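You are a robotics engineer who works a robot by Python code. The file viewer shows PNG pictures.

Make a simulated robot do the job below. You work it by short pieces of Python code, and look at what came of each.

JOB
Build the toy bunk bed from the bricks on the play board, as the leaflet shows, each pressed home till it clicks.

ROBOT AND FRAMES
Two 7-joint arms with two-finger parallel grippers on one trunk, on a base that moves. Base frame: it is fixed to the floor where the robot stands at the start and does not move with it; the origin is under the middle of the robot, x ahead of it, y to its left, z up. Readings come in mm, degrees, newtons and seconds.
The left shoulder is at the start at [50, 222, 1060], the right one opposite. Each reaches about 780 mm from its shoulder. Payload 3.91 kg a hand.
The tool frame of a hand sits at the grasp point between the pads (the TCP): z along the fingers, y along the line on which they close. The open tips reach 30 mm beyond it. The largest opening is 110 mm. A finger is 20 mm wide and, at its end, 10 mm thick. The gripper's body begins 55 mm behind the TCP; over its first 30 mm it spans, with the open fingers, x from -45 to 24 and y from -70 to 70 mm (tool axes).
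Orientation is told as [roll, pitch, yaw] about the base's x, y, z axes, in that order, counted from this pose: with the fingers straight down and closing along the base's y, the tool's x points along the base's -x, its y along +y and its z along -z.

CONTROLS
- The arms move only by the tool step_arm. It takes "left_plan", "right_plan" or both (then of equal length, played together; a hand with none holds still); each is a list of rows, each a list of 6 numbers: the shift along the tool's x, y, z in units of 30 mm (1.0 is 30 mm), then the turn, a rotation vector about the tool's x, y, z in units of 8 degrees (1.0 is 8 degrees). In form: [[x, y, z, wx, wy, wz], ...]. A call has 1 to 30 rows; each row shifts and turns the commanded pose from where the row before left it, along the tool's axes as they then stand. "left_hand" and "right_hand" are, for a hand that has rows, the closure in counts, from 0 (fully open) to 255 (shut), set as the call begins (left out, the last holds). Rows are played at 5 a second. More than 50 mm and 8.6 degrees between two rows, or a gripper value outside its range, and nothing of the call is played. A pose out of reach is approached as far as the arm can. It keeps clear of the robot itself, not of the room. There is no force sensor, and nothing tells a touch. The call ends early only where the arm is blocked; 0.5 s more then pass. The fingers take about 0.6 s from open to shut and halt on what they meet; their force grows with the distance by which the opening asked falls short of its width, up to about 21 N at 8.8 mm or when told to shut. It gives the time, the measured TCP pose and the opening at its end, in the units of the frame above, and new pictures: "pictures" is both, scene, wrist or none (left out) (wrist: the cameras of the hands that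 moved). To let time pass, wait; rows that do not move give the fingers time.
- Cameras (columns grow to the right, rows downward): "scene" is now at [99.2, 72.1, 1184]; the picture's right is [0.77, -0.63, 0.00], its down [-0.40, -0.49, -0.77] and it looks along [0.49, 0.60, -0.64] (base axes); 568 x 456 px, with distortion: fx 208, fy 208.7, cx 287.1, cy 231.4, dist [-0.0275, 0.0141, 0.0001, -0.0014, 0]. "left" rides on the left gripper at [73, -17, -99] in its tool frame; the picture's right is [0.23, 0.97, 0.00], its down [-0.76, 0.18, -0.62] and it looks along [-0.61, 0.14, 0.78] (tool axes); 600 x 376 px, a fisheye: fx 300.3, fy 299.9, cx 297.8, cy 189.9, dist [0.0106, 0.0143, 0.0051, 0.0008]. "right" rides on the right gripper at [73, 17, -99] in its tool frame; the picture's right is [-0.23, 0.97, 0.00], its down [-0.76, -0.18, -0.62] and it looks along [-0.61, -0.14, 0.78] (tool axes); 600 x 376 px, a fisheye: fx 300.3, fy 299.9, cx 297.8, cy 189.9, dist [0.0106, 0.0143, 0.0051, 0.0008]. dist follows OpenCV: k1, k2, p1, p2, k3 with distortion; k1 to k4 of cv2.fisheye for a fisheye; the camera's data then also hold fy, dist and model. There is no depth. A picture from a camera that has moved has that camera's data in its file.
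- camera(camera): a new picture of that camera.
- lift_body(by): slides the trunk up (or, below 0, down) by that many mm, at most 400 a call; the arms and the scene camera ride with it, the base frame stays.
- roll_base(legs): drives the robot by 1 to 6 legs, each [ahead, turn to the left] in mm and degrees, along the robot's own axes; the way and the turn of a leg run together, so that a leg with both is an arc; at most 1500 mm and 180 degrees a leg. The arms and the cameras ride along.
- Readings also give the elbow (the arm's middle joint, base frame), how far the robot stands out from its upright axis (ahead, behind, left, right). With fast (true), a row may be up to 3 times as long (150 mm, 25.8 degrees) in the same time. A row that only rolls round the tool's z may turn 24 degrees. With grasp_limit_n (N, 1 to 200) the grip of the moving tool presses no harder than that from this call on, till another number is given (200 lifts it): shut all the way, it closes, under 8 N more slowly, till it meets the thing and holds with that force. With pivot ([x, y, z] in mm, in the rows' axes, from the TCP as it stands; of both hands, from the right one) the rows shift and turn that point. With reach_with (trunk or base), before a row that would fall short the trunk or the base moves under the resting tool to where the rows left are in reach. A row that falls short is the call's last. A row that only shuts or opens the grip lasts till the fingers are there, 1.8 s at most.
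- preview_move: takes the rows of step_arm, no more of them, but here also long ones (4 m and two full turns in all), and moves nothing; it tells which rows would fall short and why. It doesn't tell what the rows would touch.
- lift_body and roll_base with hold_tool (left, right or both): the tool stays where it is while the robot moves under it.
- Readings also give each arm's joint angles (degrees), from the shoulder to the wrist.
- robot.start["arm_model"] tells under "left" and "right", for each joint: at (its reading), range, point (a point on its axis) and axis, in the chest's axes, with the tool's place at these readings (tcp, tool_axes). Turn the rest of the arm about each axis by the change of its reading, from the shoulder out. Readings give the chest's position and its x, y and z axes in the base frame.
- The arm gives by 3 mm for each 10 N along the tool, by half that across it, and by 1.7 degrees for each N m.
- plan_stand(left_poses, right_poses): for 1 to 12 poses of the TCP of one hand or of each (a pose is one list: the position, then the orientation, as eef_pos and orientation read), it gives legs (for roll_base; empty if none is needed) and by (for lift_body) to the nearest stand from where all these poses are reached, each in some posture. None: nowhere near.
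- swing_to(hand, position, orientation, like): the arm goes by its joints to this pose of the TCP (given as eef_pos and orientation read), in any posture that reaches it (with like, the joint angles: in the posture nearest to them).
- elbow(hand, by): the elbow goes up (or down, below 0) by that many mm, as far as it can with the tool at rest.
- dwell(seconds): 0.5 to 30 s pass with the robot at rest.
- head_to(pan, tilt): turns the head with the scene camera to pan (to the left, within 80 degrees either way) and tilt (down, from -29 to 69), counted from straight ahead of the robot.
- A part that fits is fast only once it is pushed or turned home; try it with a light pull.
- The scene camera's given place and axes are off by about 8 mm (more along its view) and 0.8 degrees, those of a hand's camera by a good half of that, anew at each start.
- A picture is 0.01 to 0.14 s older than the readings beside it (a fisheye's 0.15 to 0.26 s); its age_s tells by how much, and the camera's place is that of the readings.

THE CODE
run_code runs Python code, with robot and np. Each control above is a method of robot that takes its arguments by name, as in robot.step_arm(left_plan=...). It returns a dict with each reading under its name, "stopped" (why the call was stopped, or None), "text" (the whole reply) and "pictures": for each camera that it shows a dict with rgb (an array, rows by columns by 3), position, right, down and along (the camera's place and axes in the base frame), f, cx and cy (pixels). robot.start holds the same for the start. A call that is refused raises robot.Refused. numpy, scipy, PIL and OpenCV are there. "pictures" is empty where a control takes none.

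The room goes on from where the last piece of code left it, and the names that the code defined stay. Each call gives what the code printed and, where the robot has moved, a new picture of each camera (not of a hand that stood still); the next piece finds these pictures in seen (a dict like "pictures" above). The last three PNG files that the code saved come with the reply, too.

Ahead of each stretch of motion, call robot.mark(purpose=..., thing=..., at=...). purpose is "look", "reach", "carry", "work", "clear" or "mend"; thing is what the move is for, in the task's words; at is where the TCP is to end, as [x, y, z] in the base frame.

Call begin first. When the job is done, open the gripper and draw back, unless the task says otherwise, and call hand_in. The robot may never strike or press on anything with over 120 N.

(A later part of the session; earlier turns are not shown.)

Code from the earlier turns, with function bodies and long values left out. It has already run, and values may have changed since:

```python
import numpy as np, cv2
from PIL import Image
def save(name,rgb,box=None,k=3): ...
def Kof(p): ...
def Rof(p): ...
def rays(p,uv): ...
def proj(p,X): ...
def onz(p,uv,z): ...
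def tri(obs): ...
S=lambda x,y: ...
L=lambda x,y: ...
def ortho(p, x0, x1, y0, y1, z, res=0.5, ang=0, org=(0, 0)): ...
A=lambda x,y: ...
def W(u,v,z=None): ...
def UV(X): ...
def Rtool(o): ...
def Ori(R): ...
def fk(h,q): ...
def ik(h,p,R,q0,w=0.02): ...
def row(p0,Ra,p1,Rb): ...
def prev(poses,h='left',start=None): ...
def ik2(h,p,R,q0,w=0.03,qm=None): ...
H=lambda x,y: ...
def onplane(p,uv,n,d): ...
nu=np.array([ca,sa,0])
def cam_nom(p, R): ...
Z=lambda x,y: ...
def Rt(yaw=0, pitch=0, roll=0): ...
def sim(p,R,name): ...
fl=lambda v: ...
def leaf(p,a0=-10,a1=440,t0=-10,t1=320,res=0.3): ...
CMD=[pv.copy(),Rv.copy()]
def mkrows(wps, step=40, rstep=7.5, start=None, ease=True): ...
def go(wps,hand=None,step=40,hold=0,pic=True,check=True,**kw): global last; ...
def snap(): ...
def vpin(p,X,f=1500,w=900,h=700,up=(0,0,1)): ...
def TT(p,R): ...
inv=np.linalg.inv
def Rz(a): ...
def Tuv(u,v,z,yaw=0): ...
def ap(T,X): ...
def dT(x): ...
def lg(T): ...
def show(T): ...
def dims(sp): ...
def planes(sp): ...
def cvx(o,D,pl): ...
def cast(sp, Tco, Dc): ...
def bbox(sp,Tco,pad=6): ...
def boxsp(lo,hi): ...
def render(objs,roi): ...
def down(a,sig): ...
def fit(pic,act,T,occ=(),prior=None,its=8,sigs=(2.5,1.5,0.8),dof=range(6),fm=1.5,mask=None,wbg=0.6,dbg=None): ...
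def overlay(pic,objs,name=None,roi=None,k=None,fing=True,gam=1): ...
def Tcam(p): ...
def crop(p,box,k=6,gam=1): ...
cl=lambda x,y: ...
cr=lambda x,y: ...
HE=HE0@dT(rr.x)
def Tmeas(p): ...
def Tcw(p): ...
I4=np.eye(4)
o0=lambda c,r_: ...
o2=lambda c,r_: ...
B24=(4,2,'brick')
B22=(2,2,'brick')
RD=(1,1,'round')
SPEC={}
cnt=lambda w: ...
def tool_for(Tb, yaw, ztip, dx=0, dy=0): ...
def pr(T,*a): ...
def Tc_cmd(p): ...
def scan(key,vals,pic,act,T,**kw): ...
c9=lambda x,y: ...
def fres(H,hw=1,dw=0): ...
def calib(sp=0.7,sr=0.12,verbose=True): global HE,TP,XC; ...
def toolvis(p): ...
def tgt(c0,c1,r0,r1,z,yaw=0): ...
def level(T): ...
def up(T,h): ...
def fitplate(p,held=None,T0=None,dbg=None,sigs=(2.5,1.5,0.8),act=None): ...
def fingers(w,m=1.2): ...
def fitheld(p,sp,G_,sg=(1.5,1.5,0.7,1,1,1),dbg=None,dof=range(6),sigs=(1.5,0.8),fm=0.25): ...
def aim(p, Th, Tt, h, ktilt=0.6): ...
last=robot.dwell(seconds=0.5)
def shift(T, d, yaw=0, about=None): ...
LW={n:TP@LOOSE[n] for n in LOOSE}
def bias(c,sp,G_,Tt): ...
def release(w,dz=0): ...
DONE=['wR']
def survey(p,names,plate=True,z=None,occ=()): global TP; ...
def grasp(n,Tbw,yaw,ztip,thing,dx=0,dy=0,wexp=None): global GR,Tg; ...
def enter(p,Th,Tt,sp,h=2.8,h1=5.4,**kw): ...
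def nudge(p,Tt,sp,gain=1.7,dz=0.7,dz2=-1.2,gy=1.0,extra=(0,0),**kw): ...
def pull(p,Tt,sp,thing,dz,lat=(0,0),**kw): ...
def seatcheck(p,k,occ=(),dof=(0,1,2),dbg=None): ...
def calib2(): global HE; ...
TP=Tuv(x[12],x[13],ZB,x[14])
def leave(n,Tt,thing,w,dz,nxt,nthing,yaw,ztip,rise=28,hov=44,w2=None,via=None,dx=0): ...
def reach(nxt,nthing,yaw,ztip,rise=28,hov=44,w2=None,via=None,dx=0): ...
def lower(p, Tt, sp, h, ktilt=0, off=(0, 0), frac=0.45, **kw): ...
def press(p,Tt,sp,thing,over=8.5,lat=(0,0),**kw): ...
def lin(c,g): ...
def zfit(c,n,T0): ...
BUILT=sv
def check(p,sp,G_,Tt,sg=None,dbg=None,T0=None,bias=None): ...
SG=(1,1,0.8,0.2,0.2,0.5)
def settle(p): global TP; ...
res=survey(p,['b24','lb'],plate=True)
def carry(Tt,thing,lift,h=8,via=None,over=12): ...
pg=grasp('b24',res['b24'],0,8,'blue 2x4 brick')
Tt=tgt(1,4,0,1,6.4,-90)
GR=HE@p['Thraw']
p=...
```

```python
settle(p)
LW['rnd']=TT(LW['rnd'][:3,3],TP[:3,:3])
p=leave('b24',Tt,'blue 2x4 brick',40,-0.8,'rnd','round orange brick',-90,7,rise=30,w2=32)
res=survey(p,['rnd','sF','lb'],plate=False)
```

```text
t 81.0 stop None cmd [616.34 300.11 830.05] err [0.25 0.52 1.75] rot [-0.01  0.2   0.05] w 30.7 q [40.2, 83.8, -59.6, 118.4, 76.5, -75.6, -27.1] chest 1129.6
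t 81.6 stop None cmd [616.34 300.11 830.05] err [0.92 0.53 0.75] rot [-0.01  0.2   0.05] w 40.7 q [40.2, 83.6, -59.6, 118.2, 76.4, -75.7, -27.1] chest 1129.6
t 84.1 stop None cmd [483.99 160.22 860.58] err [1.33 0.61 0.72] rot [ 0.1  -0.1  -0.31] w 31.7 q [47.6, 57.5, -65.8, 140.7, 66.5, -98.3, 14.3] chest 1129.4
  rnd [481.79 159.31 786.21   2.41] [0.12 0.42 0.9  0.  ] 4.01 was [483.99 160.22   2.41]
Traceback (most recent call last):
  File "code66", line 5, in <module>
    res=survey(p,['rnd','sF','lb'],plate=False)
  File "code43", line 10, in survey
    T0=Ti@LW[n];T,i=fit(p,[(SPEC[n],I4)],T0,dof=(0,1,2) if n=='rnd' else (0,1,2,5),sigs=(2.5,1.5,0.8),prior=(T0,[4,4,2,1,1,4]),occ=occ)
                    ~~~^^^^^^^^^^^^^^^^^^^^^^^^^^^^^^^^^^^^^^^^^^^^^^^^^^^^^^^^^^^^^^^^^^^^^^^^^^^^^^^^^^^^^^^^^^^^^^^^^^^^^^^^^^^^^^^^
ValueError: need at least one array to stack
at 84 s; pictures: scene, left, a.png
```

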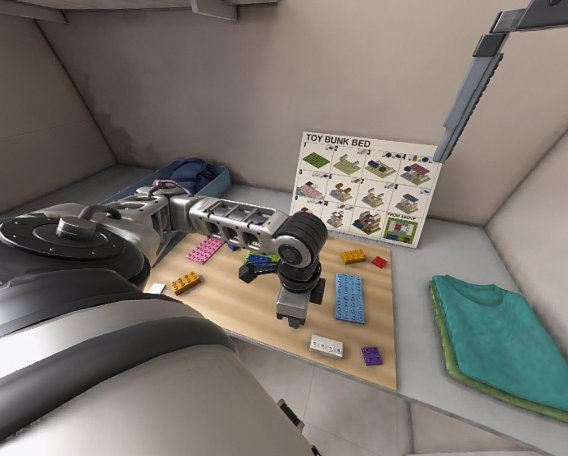

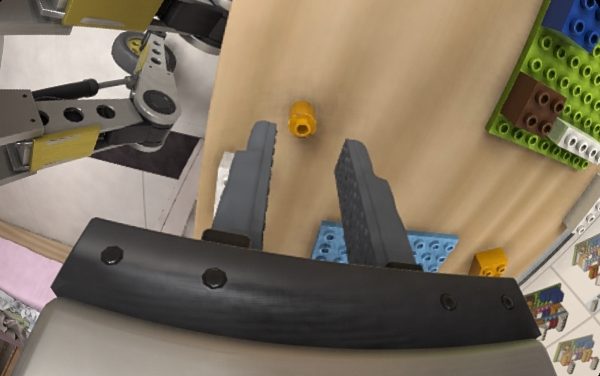

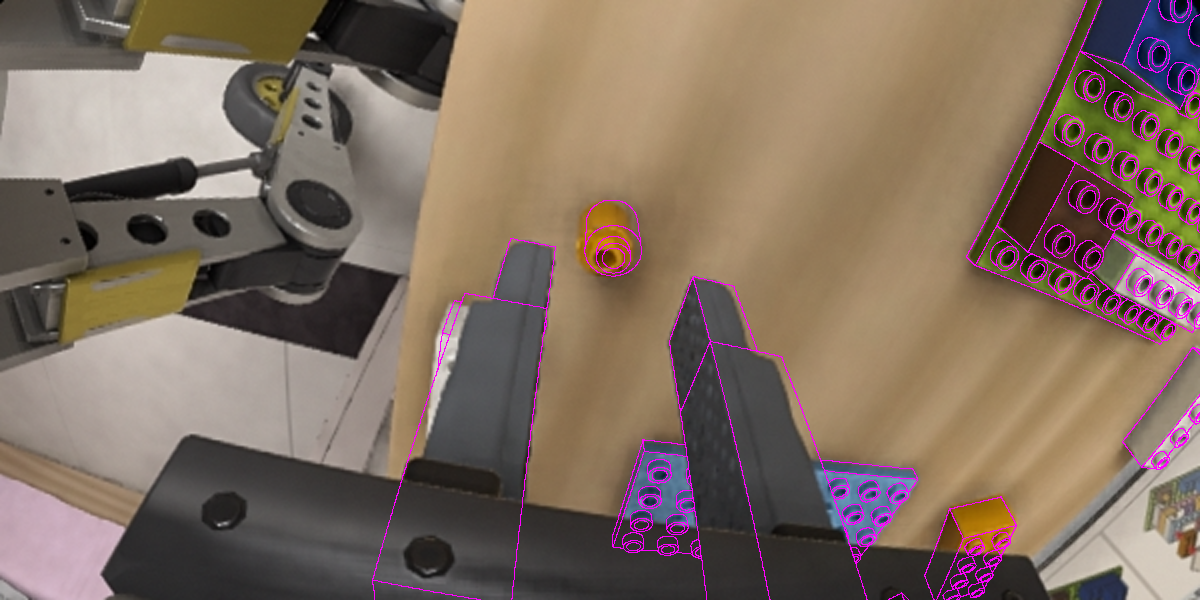

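```python
res=survey(p,['rnd'],plate=True)
Tb=res['rnd'];Tb=TT(Tb[:3,3],TP[:3,:3])
pg=grasp('rnd',Tb,-90,7.5,'round orange brick')
Thg=fitheld(pg,RD,GR,sg=(1,1,0.4,.2,.2,.01),dbg='a.png')
assert 12<last['left_width']<17
Tt=tgt(8,8,0,0,25.6,0)
p=carry(Tt,'round orange brick',38,h=8,over=10)
SGR=(1,1,0.4,.2,.2,.01)
Th=check(p,RD,GR,Tt,dbg='b.png',sg=SGR,bias=np.zeros(6))
overlay(p,[(sp,p['Tp']@L_) for sp,L_ in BUILT]+[(RD,p['Thraw'])],'c.png',(230,0,560,250),4)
```

```text
plate [665.05 271.65 786.76  -0.01   0.03   2.94] [0.14 0.03 0.11 0.05 0.04 0.04] 6.38
  rnd [481.79 159.31 786.21   2.41] [0.12 0.42 0.9  0.  ] 4.01 was [483.99 160.22   2.41]
 board z 786.75 -> rnd [481.72 159.55 786.75  -0.     0.     2.41]
t 85.0 stop None cmd [481.72 159.55 824.25] err [0.83 0.18 0.85] rot [-0.    0.1  -0.54] w 31.7 q [43.2, 56.9, -69.4, 137.9, 59.2, -94.2, 13.3] chest 1129.4
t 85.8 stop None cmd [481.72 159.55 824.25] err [0.79 0.31 0.85] rot [-0.01  0.2  -0.34] w 14.6 q [43.2, 56.9, -69.4, 137.9, 59.2, -94.2, 13.3] chest 1129.4
 held vs expected [-0.52 -0.48 -0.23  0.03  0.08 -0.  ] sd [0.13 0.24 0.37 0.19 0.19 0.01] rms 4.3
t 88.5 stop None cmd [611.99 212.85 857.68] err [ 1.45 -1.03  0.92] rot [-0.01  0.2  -0.34] w 14.6 q [49.3, 67.6, -59.5, 119.4, 73.7, -90.4, -14.2] chest 1129.4
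 plate fit sd [0.03 0.01 0.05 0.03 0.04 0.01] rms 6.87 | tool vis-cmd [ 0.4  -0.53  0.59] [-0.    0.11 -0.08]
 held vs expected [-0.06 -0.47 -0.46 -0.13  0.01  0.  ] sd [0.11 0.18 0.35 0.17 0.18 0.01] rms 4.0
 PART vs SEAT [ 0.24 -1.03  8.13 -0.13  0.12 -0.08]
at 89 s; pictures: scene, left, a.png, b.png, c.png
```

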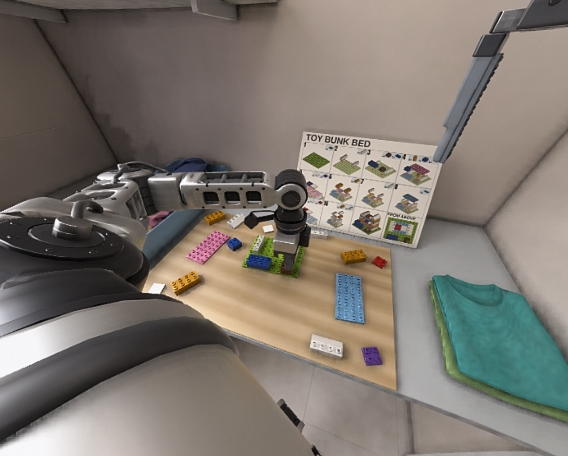

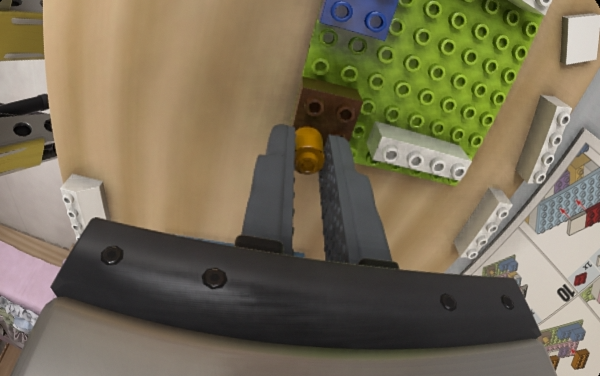

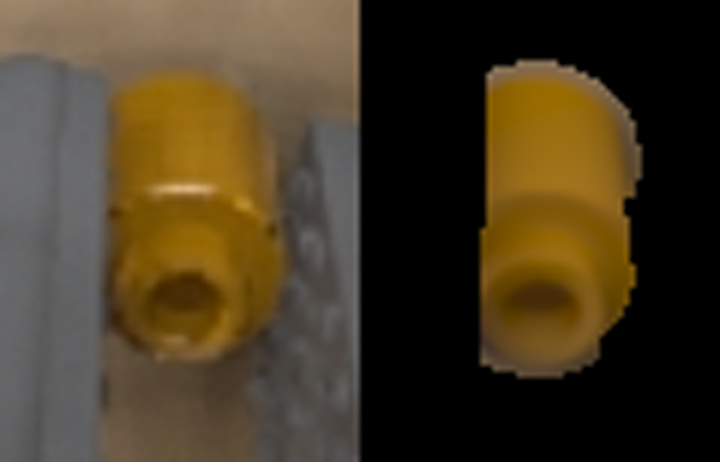

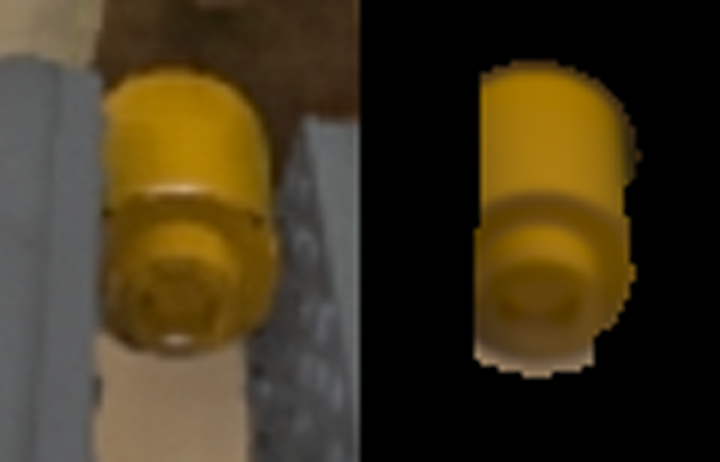

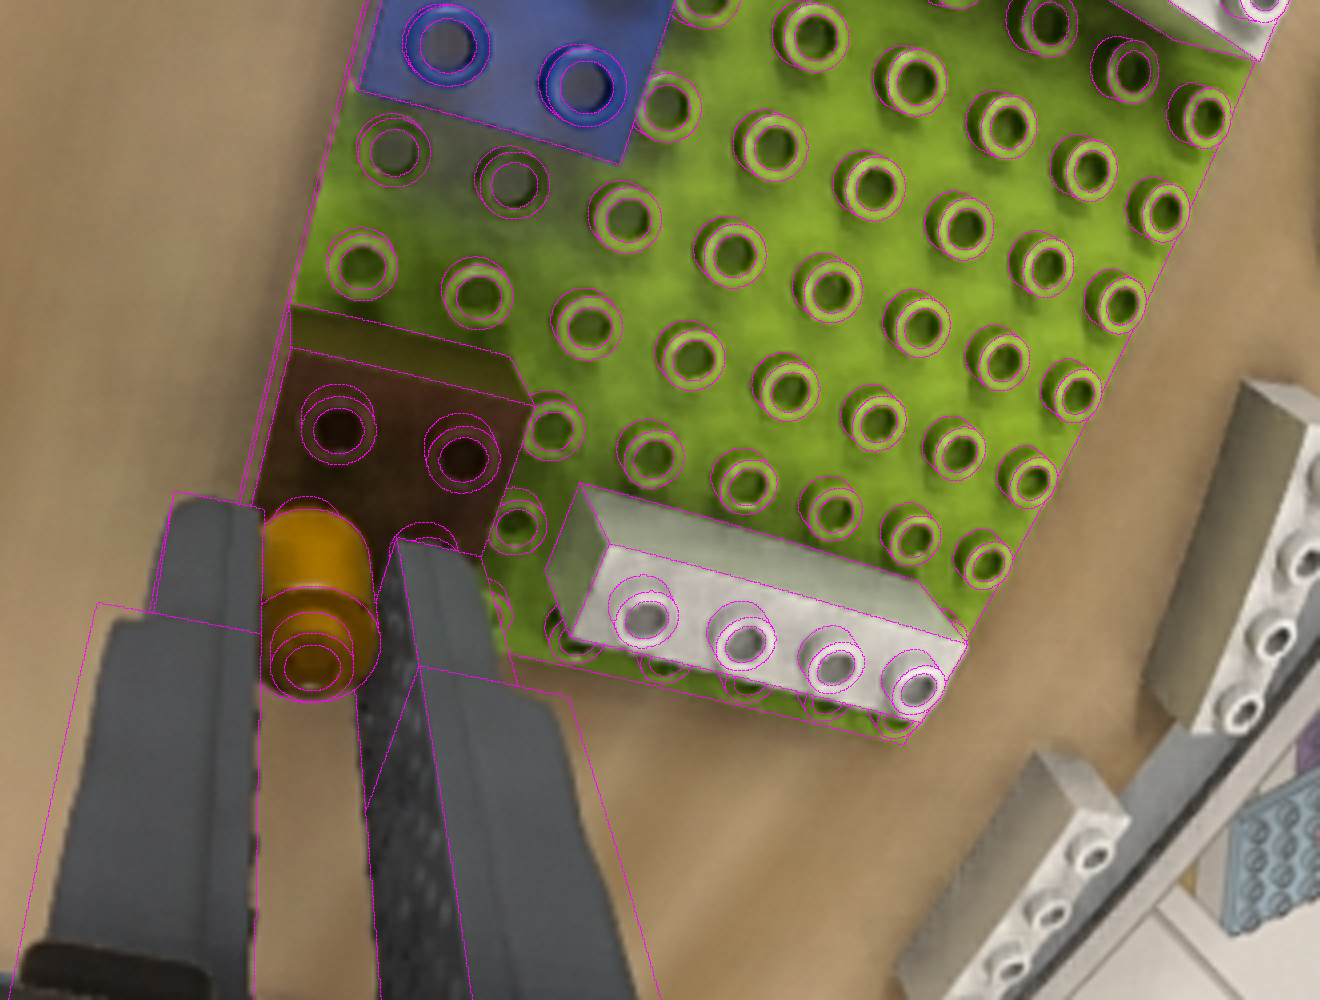

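```python
GR=GR@dT([-0.2,-0.4,-0.3,0,0,0]);SGR=(0.05,0.05,0.05,.05,.05,.01)
Th=check(p,RD,GR,Tt,sg=SGR,bias=np.zeros(6),T0=p['Tp'])
p=lower(p,Tt,RD,3.0,frac=0.4,sg=SGR,bias=np.zeros(6))
```

```text
plate fit sd [0.03 0.01 0.05 0.03 0.04 0.01] rms 6.87 | tool vis-cmd [ 0.4  -0.53  0.6 ] [-0.    0.11 -0.08]
 held vs expected [ 0.02  0.01 -0.01 -0.01  0.01  0.  ] sd [0.04 0.04 0.05 0.05 0.05 0.01] rms 4.04
 PART vs SEAT [ 0.11 -0.94  8.29 -0.01  0.12 -0.08]
t 90.2 stop None cmd [611.84 213.78 852.39] err [ 0.61 -1.03  1.41] rot [-0.    0.1  -0.42] w 14.6 q [48.7, 67.8, -59.7, 119.2, 73.1, -89.5, -14.5] chest 1129.4
 plate fit sd [0.03 0.01 0.05 0.03 0.03 0.01] rms 6.9 | tool vis-cmd [ 0.44 -0.75  1.02] [-0.15  0.04 -0.05]
 held vs expected [-0.   -0.   -0.01 -0.01 -0.   -0.  ] sd [0.04 0.04 0.05 0.05 0.05 0.01] rms 3.89
 PART vs SEAT [ 0.06 -0.34  3.43 -0.16  0.05  0.03]
at 90 s; pictures: scene, left
```

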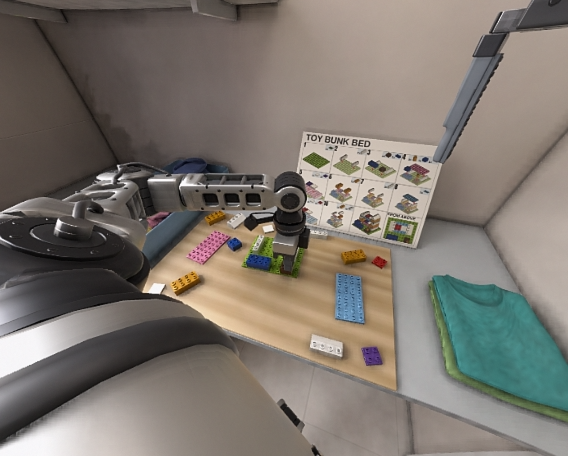

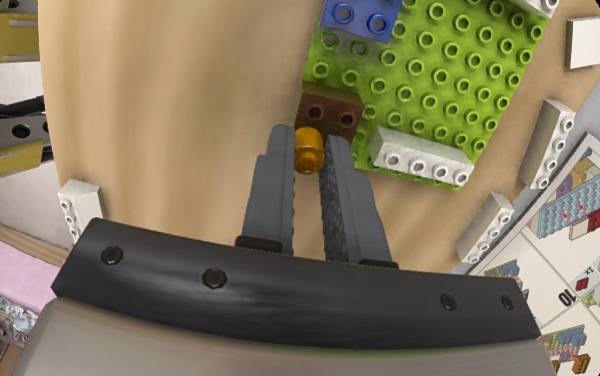

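```python
kw=dict(sg=(0.3,0.3,0.3,.1,.1,.01),bias=np.zeros(6))
p=press(p,Tt,RD,'round orange brick',6.5,lat=(0,0.3),**kw)
if p['e'][2]<0.45:
    p,Th=pull(p,Tt,RD,'round orange brick',p['defl']+1.7,**kw)
```

```text
t 91.9 stop None cmd [611.82 214.08 842.47] err [ 0.35 -0.75  8.23] rot [-0.19 -0.21 -0.62] w 14.6 q [48.1, 67.8, -59.8, 119.0, 72.5, -88.8, -14.7] chest 1129.8
 plate fit sd [0.03 0.01 0.04 0.03 0.03 0.01] rms 6.31 | tool vis-cmd [ 0.37 -1.1   7.68] [-0.19 -0.17 -0.05]
 held vs expected [ 0.02 -0.13 -0.05 -0.   -0.    0.  ] sd [0.11 0.15 0.26 0.1  0.1  0.01] rms 3.84
 PART vs SEAT [ 0.13 -0.55  0.12 -0.2  -0.16  0.03]
 force about 22 N
t 93.2 stop None cmd [611.82 214.08 850.83] err [ 0.36 -0.97  1.07] rot [ 0.09  0.1  -0.32] w 14.6 q [48.2, 67.8, -59.8, 119.1, 72.8, -89.2, -14.5] chest 1129.4
 plate fit sd [0.03 0.01 0.04 0.03 0.03 0.01] rms 6.93 | tool vis-cmd [ 0.46 -1.24 -0.58] [0.05 0.   0.24]
 held vs expected [ 0.09 -0.14 -0.06 -0.    0.    0.  ] sd [0.11 0.15 0.25 0.1  0.1  0.01] rms 4.06
 PART vs SEAT [ 0.18 -0.53  0.2   0.05  0.    0.32]
 plate lifted [-0.16  0.97  0.53 -0.05  0.   -0.24]
at 93 s; pictures: scene
```

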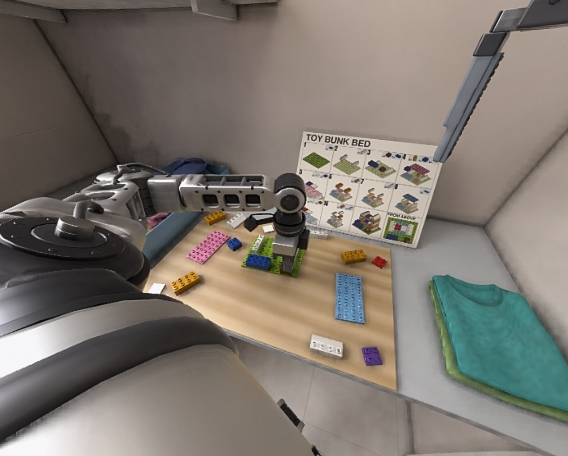

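```python
def toolheight(c,T0=None):
    T0=inv(Tc_cmd(c))@TP if T0 is None else T0
    T,i=fit(c,BUILT,T0,sigs=(2.5,1.5,0.8),its=6,prior=(T0,[5,5,3,0.15,0.15,3]))
    return (inv(T)@inv(HE))[2,3],i['sd']
print('TCP over board at grip',*toolheight(pg))
print('TCP over seat now',(inv(p['Tp']@Tt)@inv(HE))[2,3])
for k in (2,3,4,1): seatcheck(p,k,occ=[(RD,p['Thraw'])]) if k!=2 else None
Image.fromarray(crop(p,(270,70,380,190),8,.6)).save('a.png')
```

```text
TCP over board at grip 38.009456957673535 [0.16 0.05 0.13 0.06 0.06 0.05]
TCP over seat now 38.06578555210409
 built 3 (2, 2, 'brick') [-0.13 -0.03  0.23 -0.   -0.    0.  ] [0.05 0.08 0.22 0.   0.   0.  ] 1.78
 built 4 (4, 2, 'brick') [-0.04  0.4  -1.09  0.   -0.   -0.  ] [0.04 0.1  0.38 0.   0.   0.  ] 5.52
 built 1 (4, 1, 'brick') [ 0.31 -0.35 -0.4  -0.   -0.    0.  ] [0.09 0.08 0.13 0.   0.   0.  ] 5.83
at 93 s; pictures: a.png
```

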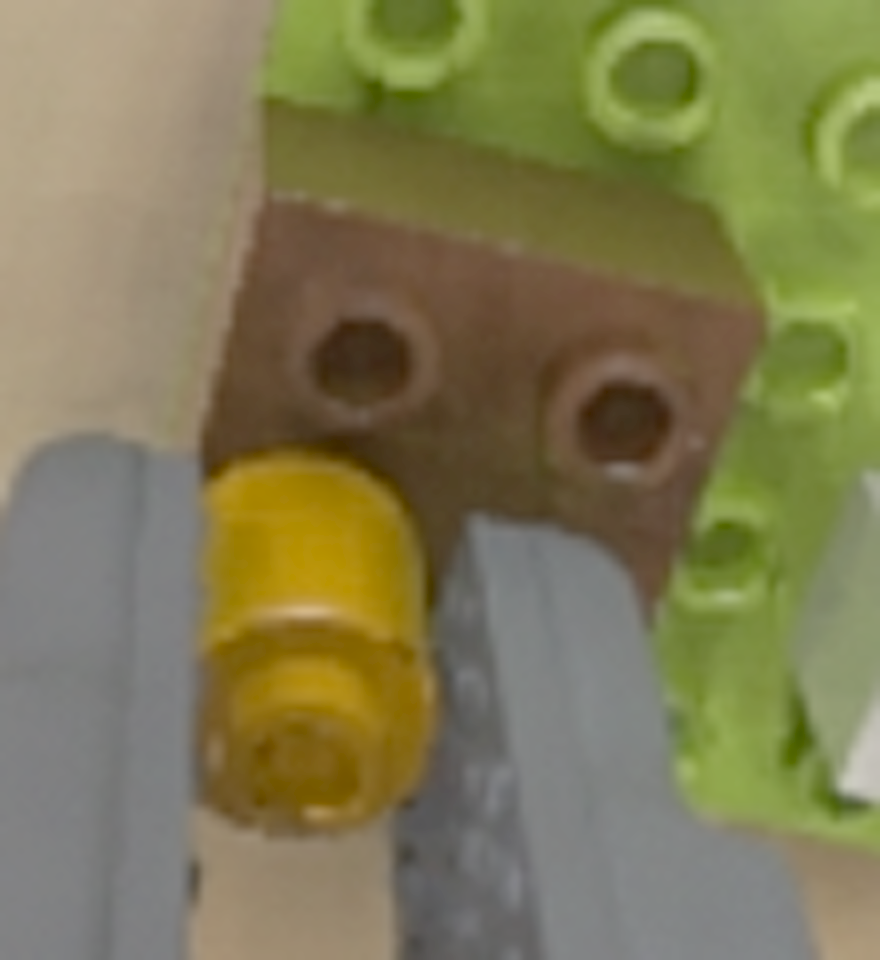

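```python
settle(p)
p=leave('rnd',Tt,'round orange brick',32,-1.2,'b22','blue 2x2 brick',-90,8,rise=28,w2=44)
res=survey(p,['b22'],plate=True)
```

```text
t 93.5 stop None cmd [611.82 214.08 849.63] err [ 0.4  -1.1   2.27] rot [-0.    0.1  -0.32] w 14.6 q [48.2, 67.8, -59.8, 119.1, 72.8, -89.2, -14.5] chest 1129.5
t 94.1 stop None cmd [611.82 214.08 849.63] err [-0.42  0.41  0.37] rot [-0.    0.1  -0.32] w 31.4 q [48.1, 67.8, -59.8, 119.1, 72.7, -89.1, -14.5] chest 1129.5
t 96.6 stop None cmd [668.02 402.62 860.58] err [ 3.47 -0.15  0.92] rot [-0.09 -0.18 -0.25] w 43.6 q [41.6, 93.5, -58.7, 103.4, 88.6, -72.7, -81.6] chest 1129.5
 plate [664.07 272.14 785.78   0.39  -0.13   2.55] [0.1  0.19 0.16 0.09 0.1  0.07] 6.5
  b22 [663.99 401.5  786.21 -28.  ] [0.07 0.16 0.34 0.23] 6.66 was [668.02 402.62 -27.95]
 board z 785.8 -> b22 [663.11 401.91 785.8   -0.    -0.   -27.78]
at 97 s; pictures: scene, left, a.png
```

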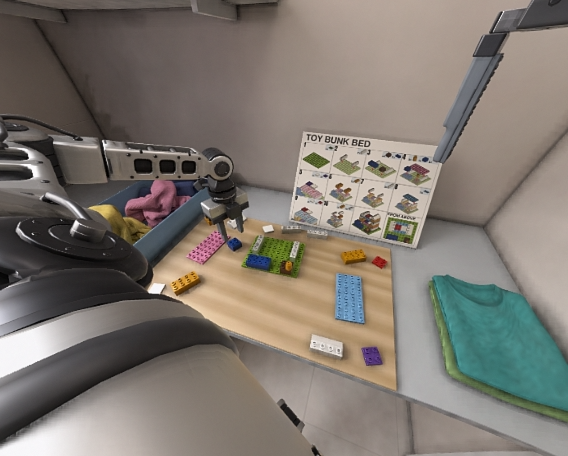

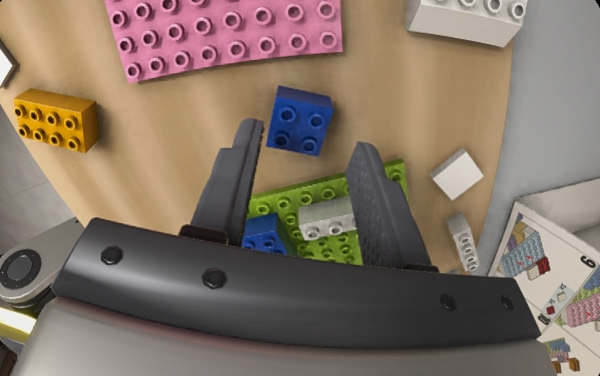

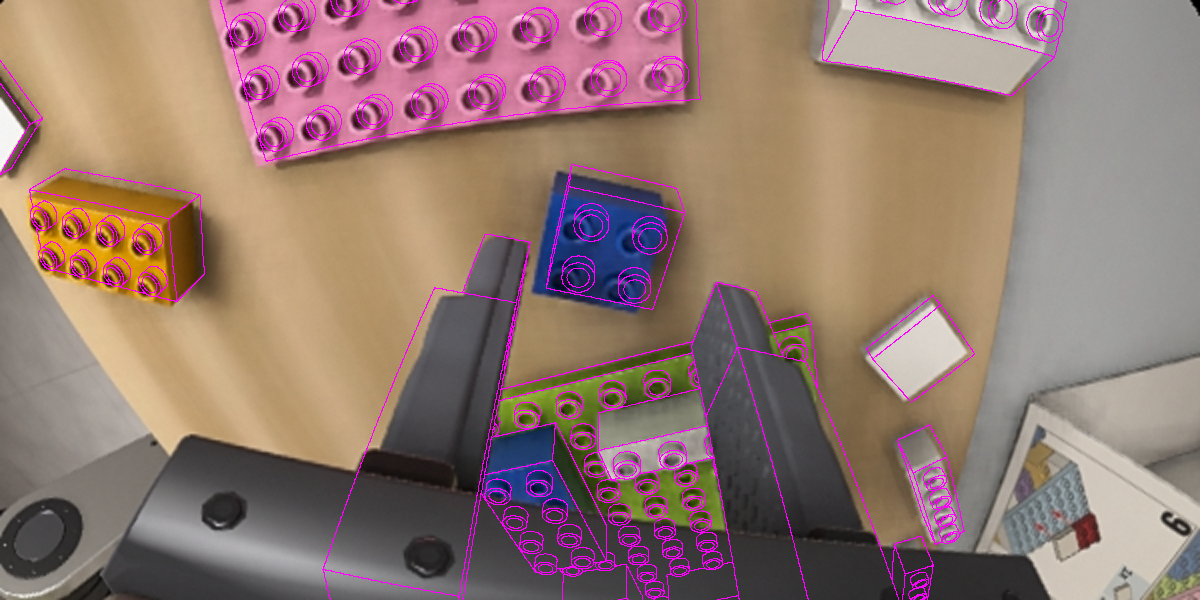

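```python
res=survey(p,['b22','pink','oF','tA','sBL'],plate=True)
Ti=inv(Tc_cmd(p));overlay(p,[(sp,Ti@TP@L_) for sp,L_ in BUILT]+[(SPEC[n],Ti@res[n]) for n in res if n!='plate'],'a.png',(80,0,520,260),3)
```

```text
plate [664.06 272.13 785.78   0.39  -0.13   2.55] [0.1  0.19 0.16 0.09 0.1  0.07] 6.5
  b22 [663.11 401.93 785.85 -27.77] [0.04 0.1  0.22 0.12] 4.54 was [663.11 401.91 -27.78]
  pink [638.81 477.02 785.92  -9.37] [0.02 0.01 0.05 0.02] 8.66 was [642.89 477.63  -9.46]
  oF [500.29 458.09 786.06 -32.05] [0.14 0.11 0.15 0.06] 6.17 was [504.79 459.23 -32.14]
  tA [767.32 329.85 784.6   34.27] [0.04 0.25 0.25 0.15] 2.95 was [769.44 330.26  34.06]
  sBL [ 769.63  447.27  785.46 -104.79] [0.02 0.1  0.14 0.05] 3.06 was [ 772.76  446.51 -105.36]
 board z 785.74 -> b22 [663.1  401.88 785.74  -0.    -0.   -27.78]
at 97 s; pictures: a.png
```

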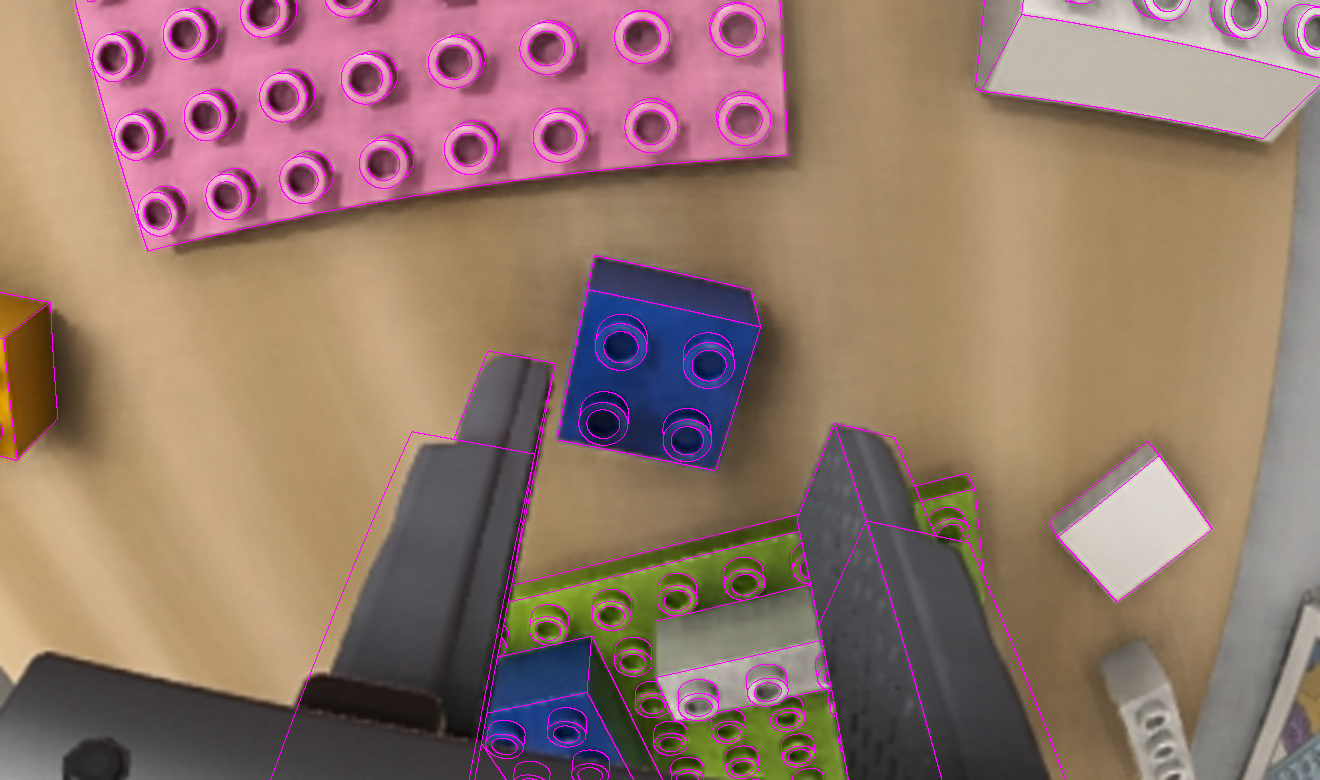

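```python
def ingrip(pg,sp,sg=(2.5,1,0.8,.2,.2,.5),dbg=None,ref=None):
    global GR
    # prior axes follow the part; x of the tool is the free one
    Rr=np.abs(GR[:3,:3].T);sg=np.r_[Rr@np.array(sg[:3]),sg[3:]]
    T=fitheld(pg,sp,GR,sg=sg,dbg=dbg,sigs=(2.5,1.5,0.8));GR=HE@T
    print(' in tool',GR[:3,3])
    for n in ref or []:
        T0=inv(Tc_cmd(pg))@(TP if n=='plate' else LW[n])
        T2,i=fit(pg,BUILT if n=='plate' else [(SPEC[n],I4)],T0,sigs=(2.5,1.5,0.8),its=7,prior=(T0,[5,5,3,0.15,0.15,3]),occ=[(sp,T)])
        print(' TCP over board by',n,round((inv(T2)@inv(HE))[2,3],2),i['sd'][2].round(2))
Tb=res['b22'].copy();Tb[:3,3]+=nu*1.2
pg=grasp('b22',Tb,-90,8,'blue 2x2 brick')
ingrip(pg,B22,dbg='a.png',ref=['pink'])
assert 28<last['left_width']<34
Tt=tgt(1,2,0,1,25.6,0)
p=carry(Tt,'blue 2x2 brick',38,h=8,over=8)
Th=check(p,B22,GR,Tt,dbg='b.png')
overlay(p,[(sp,p['Tp']@L_) for sp,L_ in BUILT]+[(B22,p['Thraw'])],'c.png',(230,0,560,250),4)
```

```text
t 97.6 stop None cmd [664.3  401.88 823.74] err [ 0.71  0.3  -0.04] rot [-0.18 -0.13 -0.32] w 43.6 q [38.4, 91.3, -61.5, 102.0, 86.0, -67.0, -80.7] chest 1129.5
t 98.4 stop None cmd [664.3  401.88 823.74] err [ 0.57  0.25 -0.14] rot [-0.18 -0.13 -0.32] w 30.4 q [38.4, 91.3, -61.5, 102.1, 86.0, -67.0, -80.7] chest 1129.5
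 held vs expected [-0.28 -0.15  0.59 -0.09  0.    0.07] sd [0.07 0.09 0.15 0.11 0.16 0.13] rms 3.47
 in tool [-0.15 -0.28 37.41]
 TCP over board by pink 37.11 0.03
t 101.1 stop None cmd [614.25 318.05 857.6 ] err [ 2.09 -0.16  1.8 ] rot [-0.09  0.   -0.28] w 30.4 q [40.2, 89.0, -56.6, 120.3, 80.9, -76.4, -30.1] chest 1129.5
 plate fit sd [0.05 0.04 0.07 0.04 0.04 0.02] rms 7.14 | tool vis-cmd [-0.28  0.51  0.63] [-0.27 -0.02 -0.05]
 held vs expected [ 0.34 -0.49 -0.92  0.08  0.05  0.1 ] sd [0.08 0.1  0.17 0.13 0.16 0.13] rms 3.14
 PART vs SEAT [ 0.09  0.15  8.11 -0.19  0.05  0.05]
at 101 s; pictures: scene, left, a.png, b.png, c.png
```

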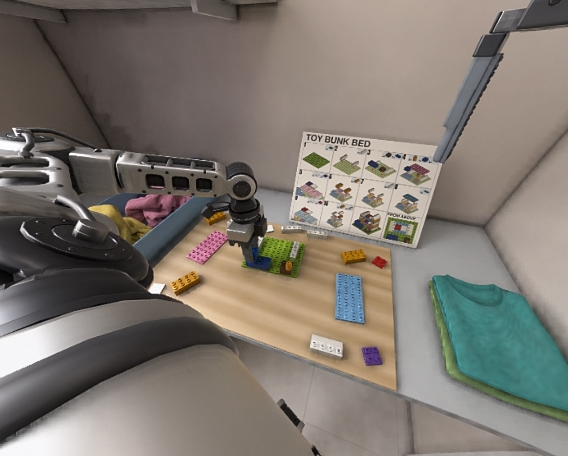

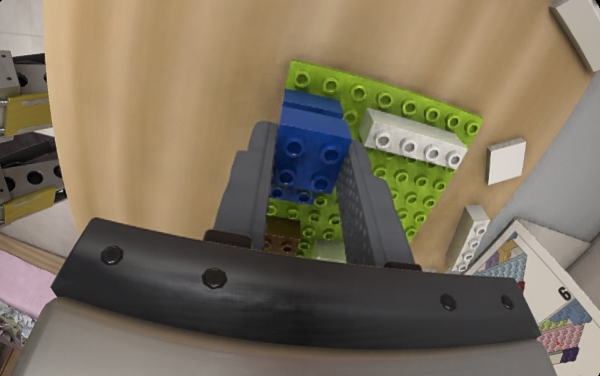

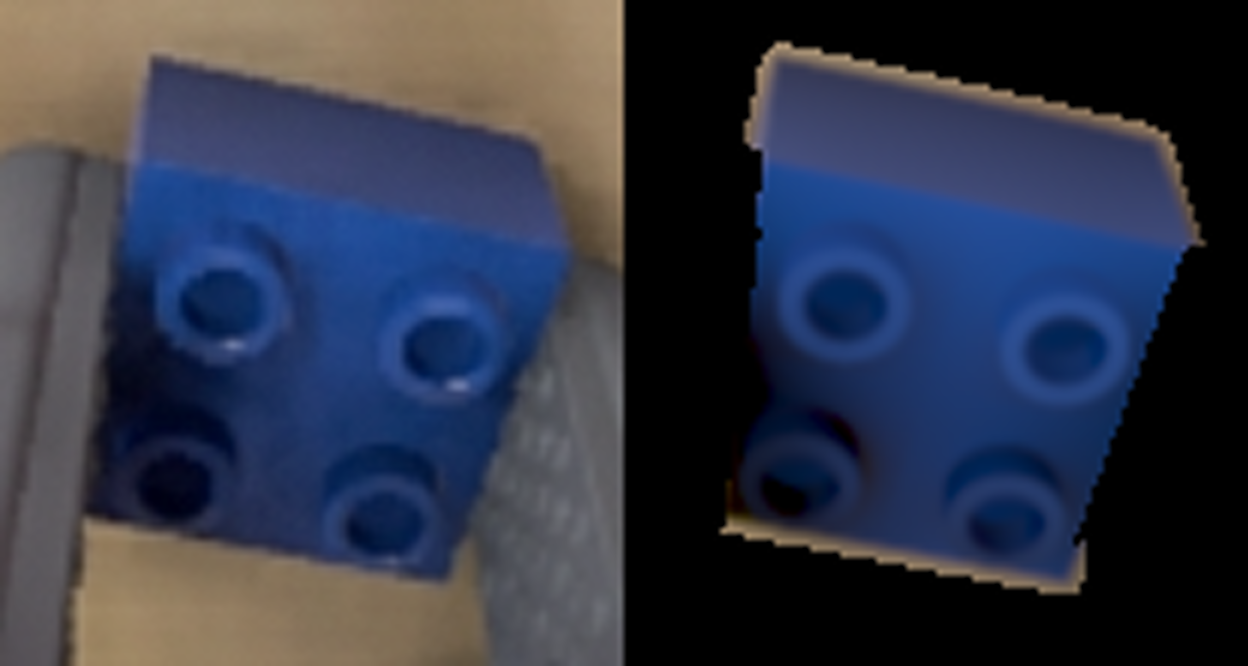

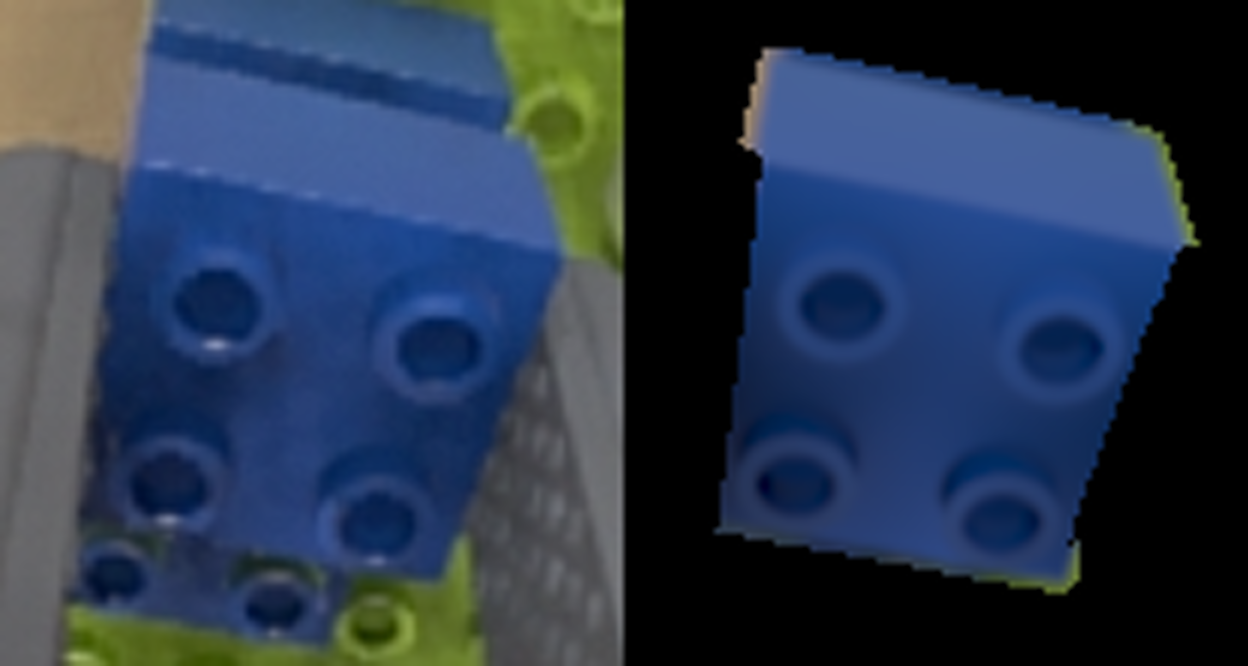

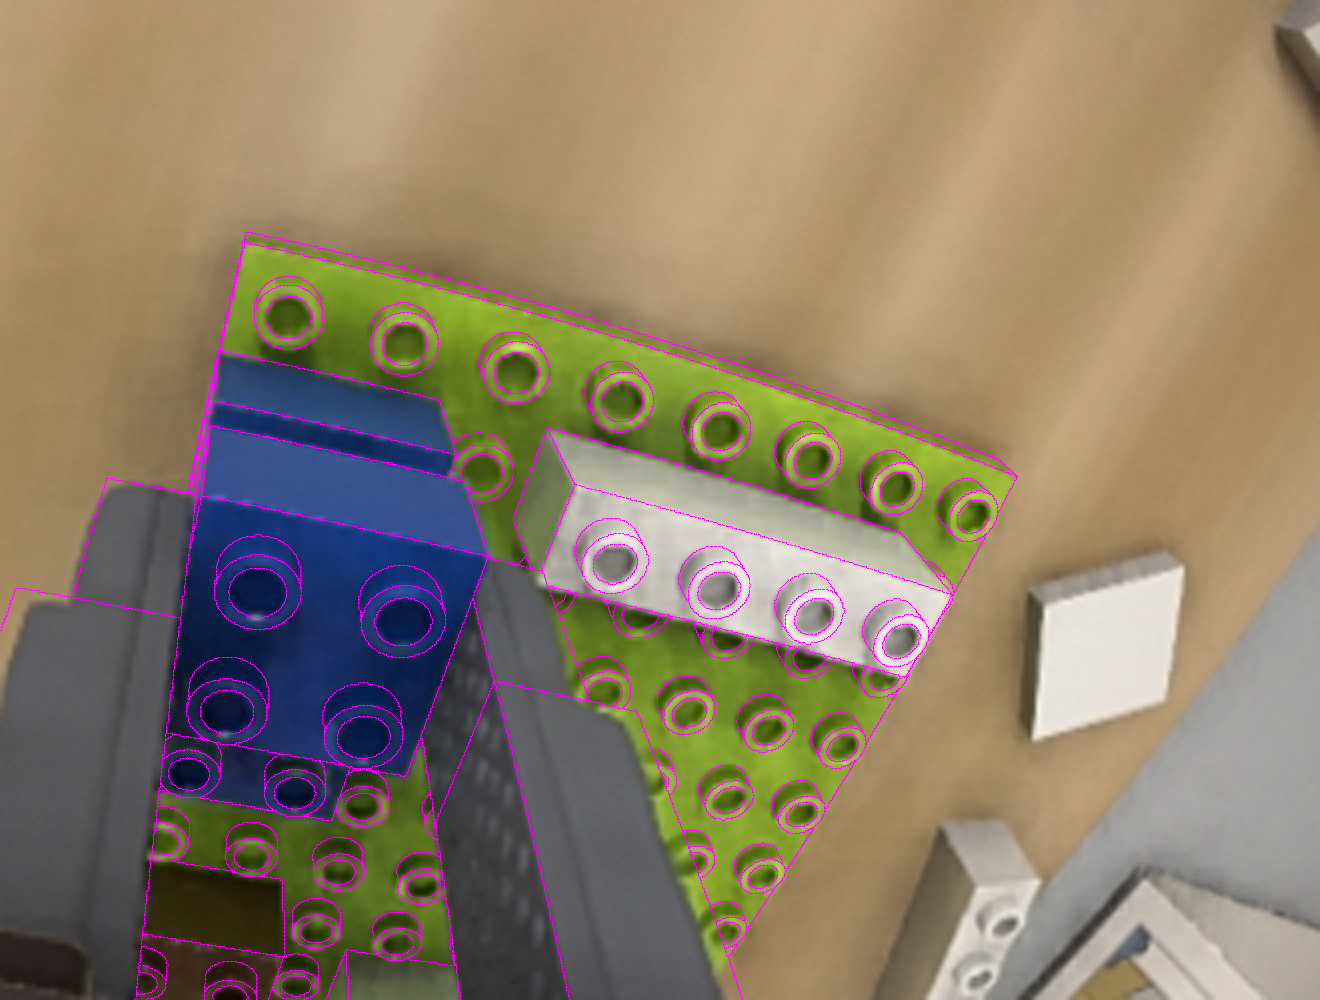

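```python
def fixdepth(pg,sp,d,rot=0.2):
    global GR
    c=HE[:3,3];X=GR.copy();X[:3,3]=c+(X[:3,3]-c)*(d-c[2])/(X[2,3]-c[2])
    GR=HE@fitheld(pg,sp,X,sg=(1,1,0.02,rot,rot,0.01 if sp==RD else 0.5),sigs=(0.8,));print(' in tool',GR[:3,3])
KW=dict(sg=(0.5,0.5,0.03,.15,.15,.3),bias=np.zeros(6))
fixdepth(pg,B22,37.11)
Th=check(p,B22,GR,Tt,T0=p['Tp'],**KW)
p=lower(p,Tt,B22,2.8,frac=0.4,**KW)
```

```text
held vs expected [-0.01 -0.02 -0.   -0.06  0.03 -0.01] sd [0.07 0.04 0.02 0.11 0.16 0.13] rms 3.46
 in tool [-0.01 -0.34 37.11]
 plate fit sd [0.05 0.04 0.07 0.04 0.04 0.02] rms 7.15 | tool vis-cmd [-0.28  0.51  0.63] [-0.27 -0.02 -0.05]
 held vs expected [ 0.11 -0.04 -0.02  0.04  0.14  0.05] sd [0.05 0.05 0.03 0.12 0.13 0.12] rms 3.21
 PART vs SEAT [-0.2   0.45  8.91 -0.29  0.17 -0.01]
t 102.8 stop None cmd [614.46 317.62 851.48] err [ 1.47 -0.1   1.62] rot [-0.09 -0.1  -0.19] w 30.4 q [39.7, 88.5, -57.0, 119.9, 80.0, -75.7, -29.9] chest 1129.5
 plate fit sd [0.05 0.04 0.07 0.04 0.04 0.02] rms 7.44 | tool vis-cmd [-0.11 -0.05  0.95] [-0.18 -0.01 -0.07]
 held vs expected [ 0.12  0.   -0.02  0.07  0.13  0.04] sd [0.06 0.06 0.03 0.13 0.13 0.13] rms 3.38
 PART vs SEAT [ 0.14 -0.46  3.12 -0.17  0.16 -0.02]
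at 103 s; pictures: scene, left
```

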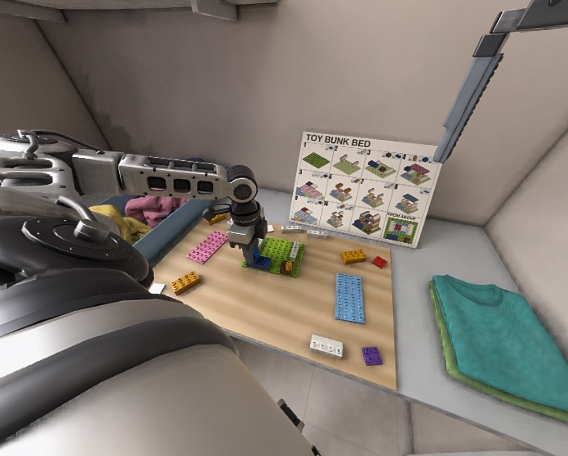

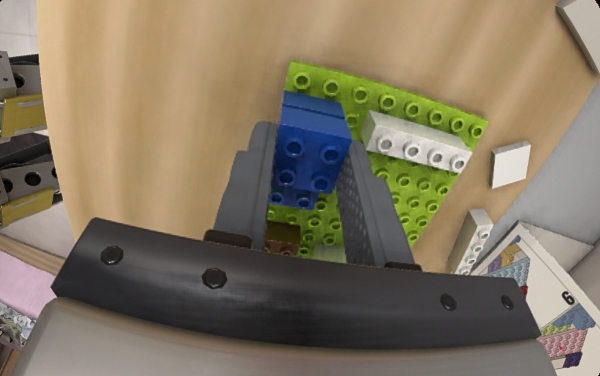

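```python
p=press(p,Tt,B22,'blue 2x2 brick',8.5,**KW)
if p['e'][2]<0.45:
    p,Th=pull(p,Tt,B22,'blue 2x2 brick',p['defl']+1.5,**KW)
```

```text
t 104.5 stop None cmd [614.46 317.62 839.86] err [ 1.82  0.4  10.54] rot [-0.18 -0.4  -0.29] w 30.4 q [39.1, 88.3, -57.2, 119.5, 79.6, -74.8, -30.1] chest 1129.0
 plate fit sd [0.05 0.04 0.06 0.04 0.04 0.02] rms 6.66 | tool vis-cmd [-0.24  0.05  8.96] [-0.32 -0.28 -0.06]
 held vs expected [ 0.11  0.09 -0.01  0.16  0.14  0.02] sd [0.06 0.06 0.03 0.13 0.13 0.13] rms 2.98
 PART vs SEAT [ 0.18 -0.37 -0.49 -0.23 -0.09 -0.04]
 force about 27 N
t 105.8 stop None cmd [614.46 317.62 849.37] err [ 2.2  -1.79  0.23] rot [-0.09  0.   -0.29] w 30.4 q [39.3, 88.3, -57.0, 119.8, 79.8, -75.5, -29.9] chest 1130.1
 plate fit sd [0.05 0.04 0.06 0.04 0.04 0.02] rms 7.33 | tool vis-cmd [-0.24  0.03 -0.49] [-0.28 -0.23 -0.07]
 held vs expected [ 0.14  0.09 -0.01  0.17  0.12  0.01] sd [0.05 0.06 0.03 0.13 0.13 0.13] rms 3.21
 PART vs SEAT [ 0.18 -0.36 -0.43 -0.18 -0.07 -0.05]
 plate lifted [0.05 0.33 0.07 0.29 0.22 0.07]
at 106 s; pictures: scene
```

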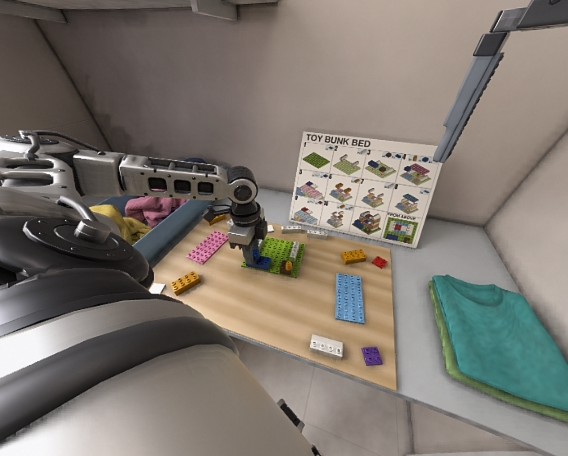

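```python
settle(p)
def reach(nxt,nthing,yaw,ztip,rise=28,hov=44,w2=None,via=None,dx=0,over=8):
    Th=tool_for(LW[nxt],yaw,hov,dx)
    robot.mark(purpose='reach',thing=nthing,at=fl(tool_for(LW[nxt],yaw,ztip,dx)[:3,3]))
    T0=up(TT(*CMD),rise)
    wp=[pr(T0,15)]+([pr(v,38) for v in via] if via else [])+[pr(up(Th,over),38),pr(up(Th,3),12),pr(Th,3)]
    p=go(wp,hold=3,hand=None if w2 is None else cnt(w2))
    Ti=inv(Tc_cmd(p));overlay(p,[(sp,Ti@TP@L_) for sp,L_ in BUILT]+[(SPEC[n],Ti@LW[n]) for n in LW if n not in DONE],'a.png',(0,0,600,300),2)
    return p
def leave(n,Tt,thing,w,dz,nxt,nthing,yaw,ztip,rise=28,**kw):
    robot.mark(purpose='clear',thing=thing,at=fl(up(TT(*CMD),rise)[:3,3]))
    release(w,dz);BUILT.append((SPEC[n],Tt));DONE.append(n)
    return reach(nxt,nthing,yaw,ztip,rise,**kw)
for n in ('pink','oF','tA','sBL'): LW[n][:3,3]+=nu*2
p=leave('b22',Tt,'blue 2x2 brick',44,-0.9,'pink','pink 4x8 plate',0,1,rise=28,w2=76,hov=24,over=28)
res=survey(p,['pink'],plate=True)
```

```text
t 106.3 stop None cmd [614.46 317.62 848.47] err [ 1.97 -0.9   0.33] rot [-0.18 -0.2  -0.29] w 30.4 q [39.2, 88.3, -57.1, 119.8, 79.6, -75.1, -29.9] chest 1130.2
t 106.9 stop None cmd [614.46 317.62 848.47] err [-0.18 -0.74  0.53] rot [-0.08 -0.2  -0.29] w 44.6 q [39.1, 88.4, -57.1, 119.9, 79.6, -75.0, -29.8] chest 1130.2
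t 111.0 stop None cmd [640.77 477.01 840.58] err [ 2.71 -0.35  2.02] rot [ 0.15  0.28 -0.43] w 75.4 q [40.3, 102.7, -69.0, 100.5, 95.3, -61.2, 14.1] chest 1130.3
 plate [664.87 271.82 785.67   0.01  -0.28   2.76] [0.07 0.11 0.09 0.03 0.04 0.02] 5.75
  pink [638.87 477.25 785.05  -9.13] [0.01 0.01 0.04 0.01] 8.42 was [640.77 477.01  -9.37]
 board z 785.54 -> pink [638.74 477.23 785.54  -0.    -0.    -9.13]
at 111 s; pictures: scene, left, a.png
```

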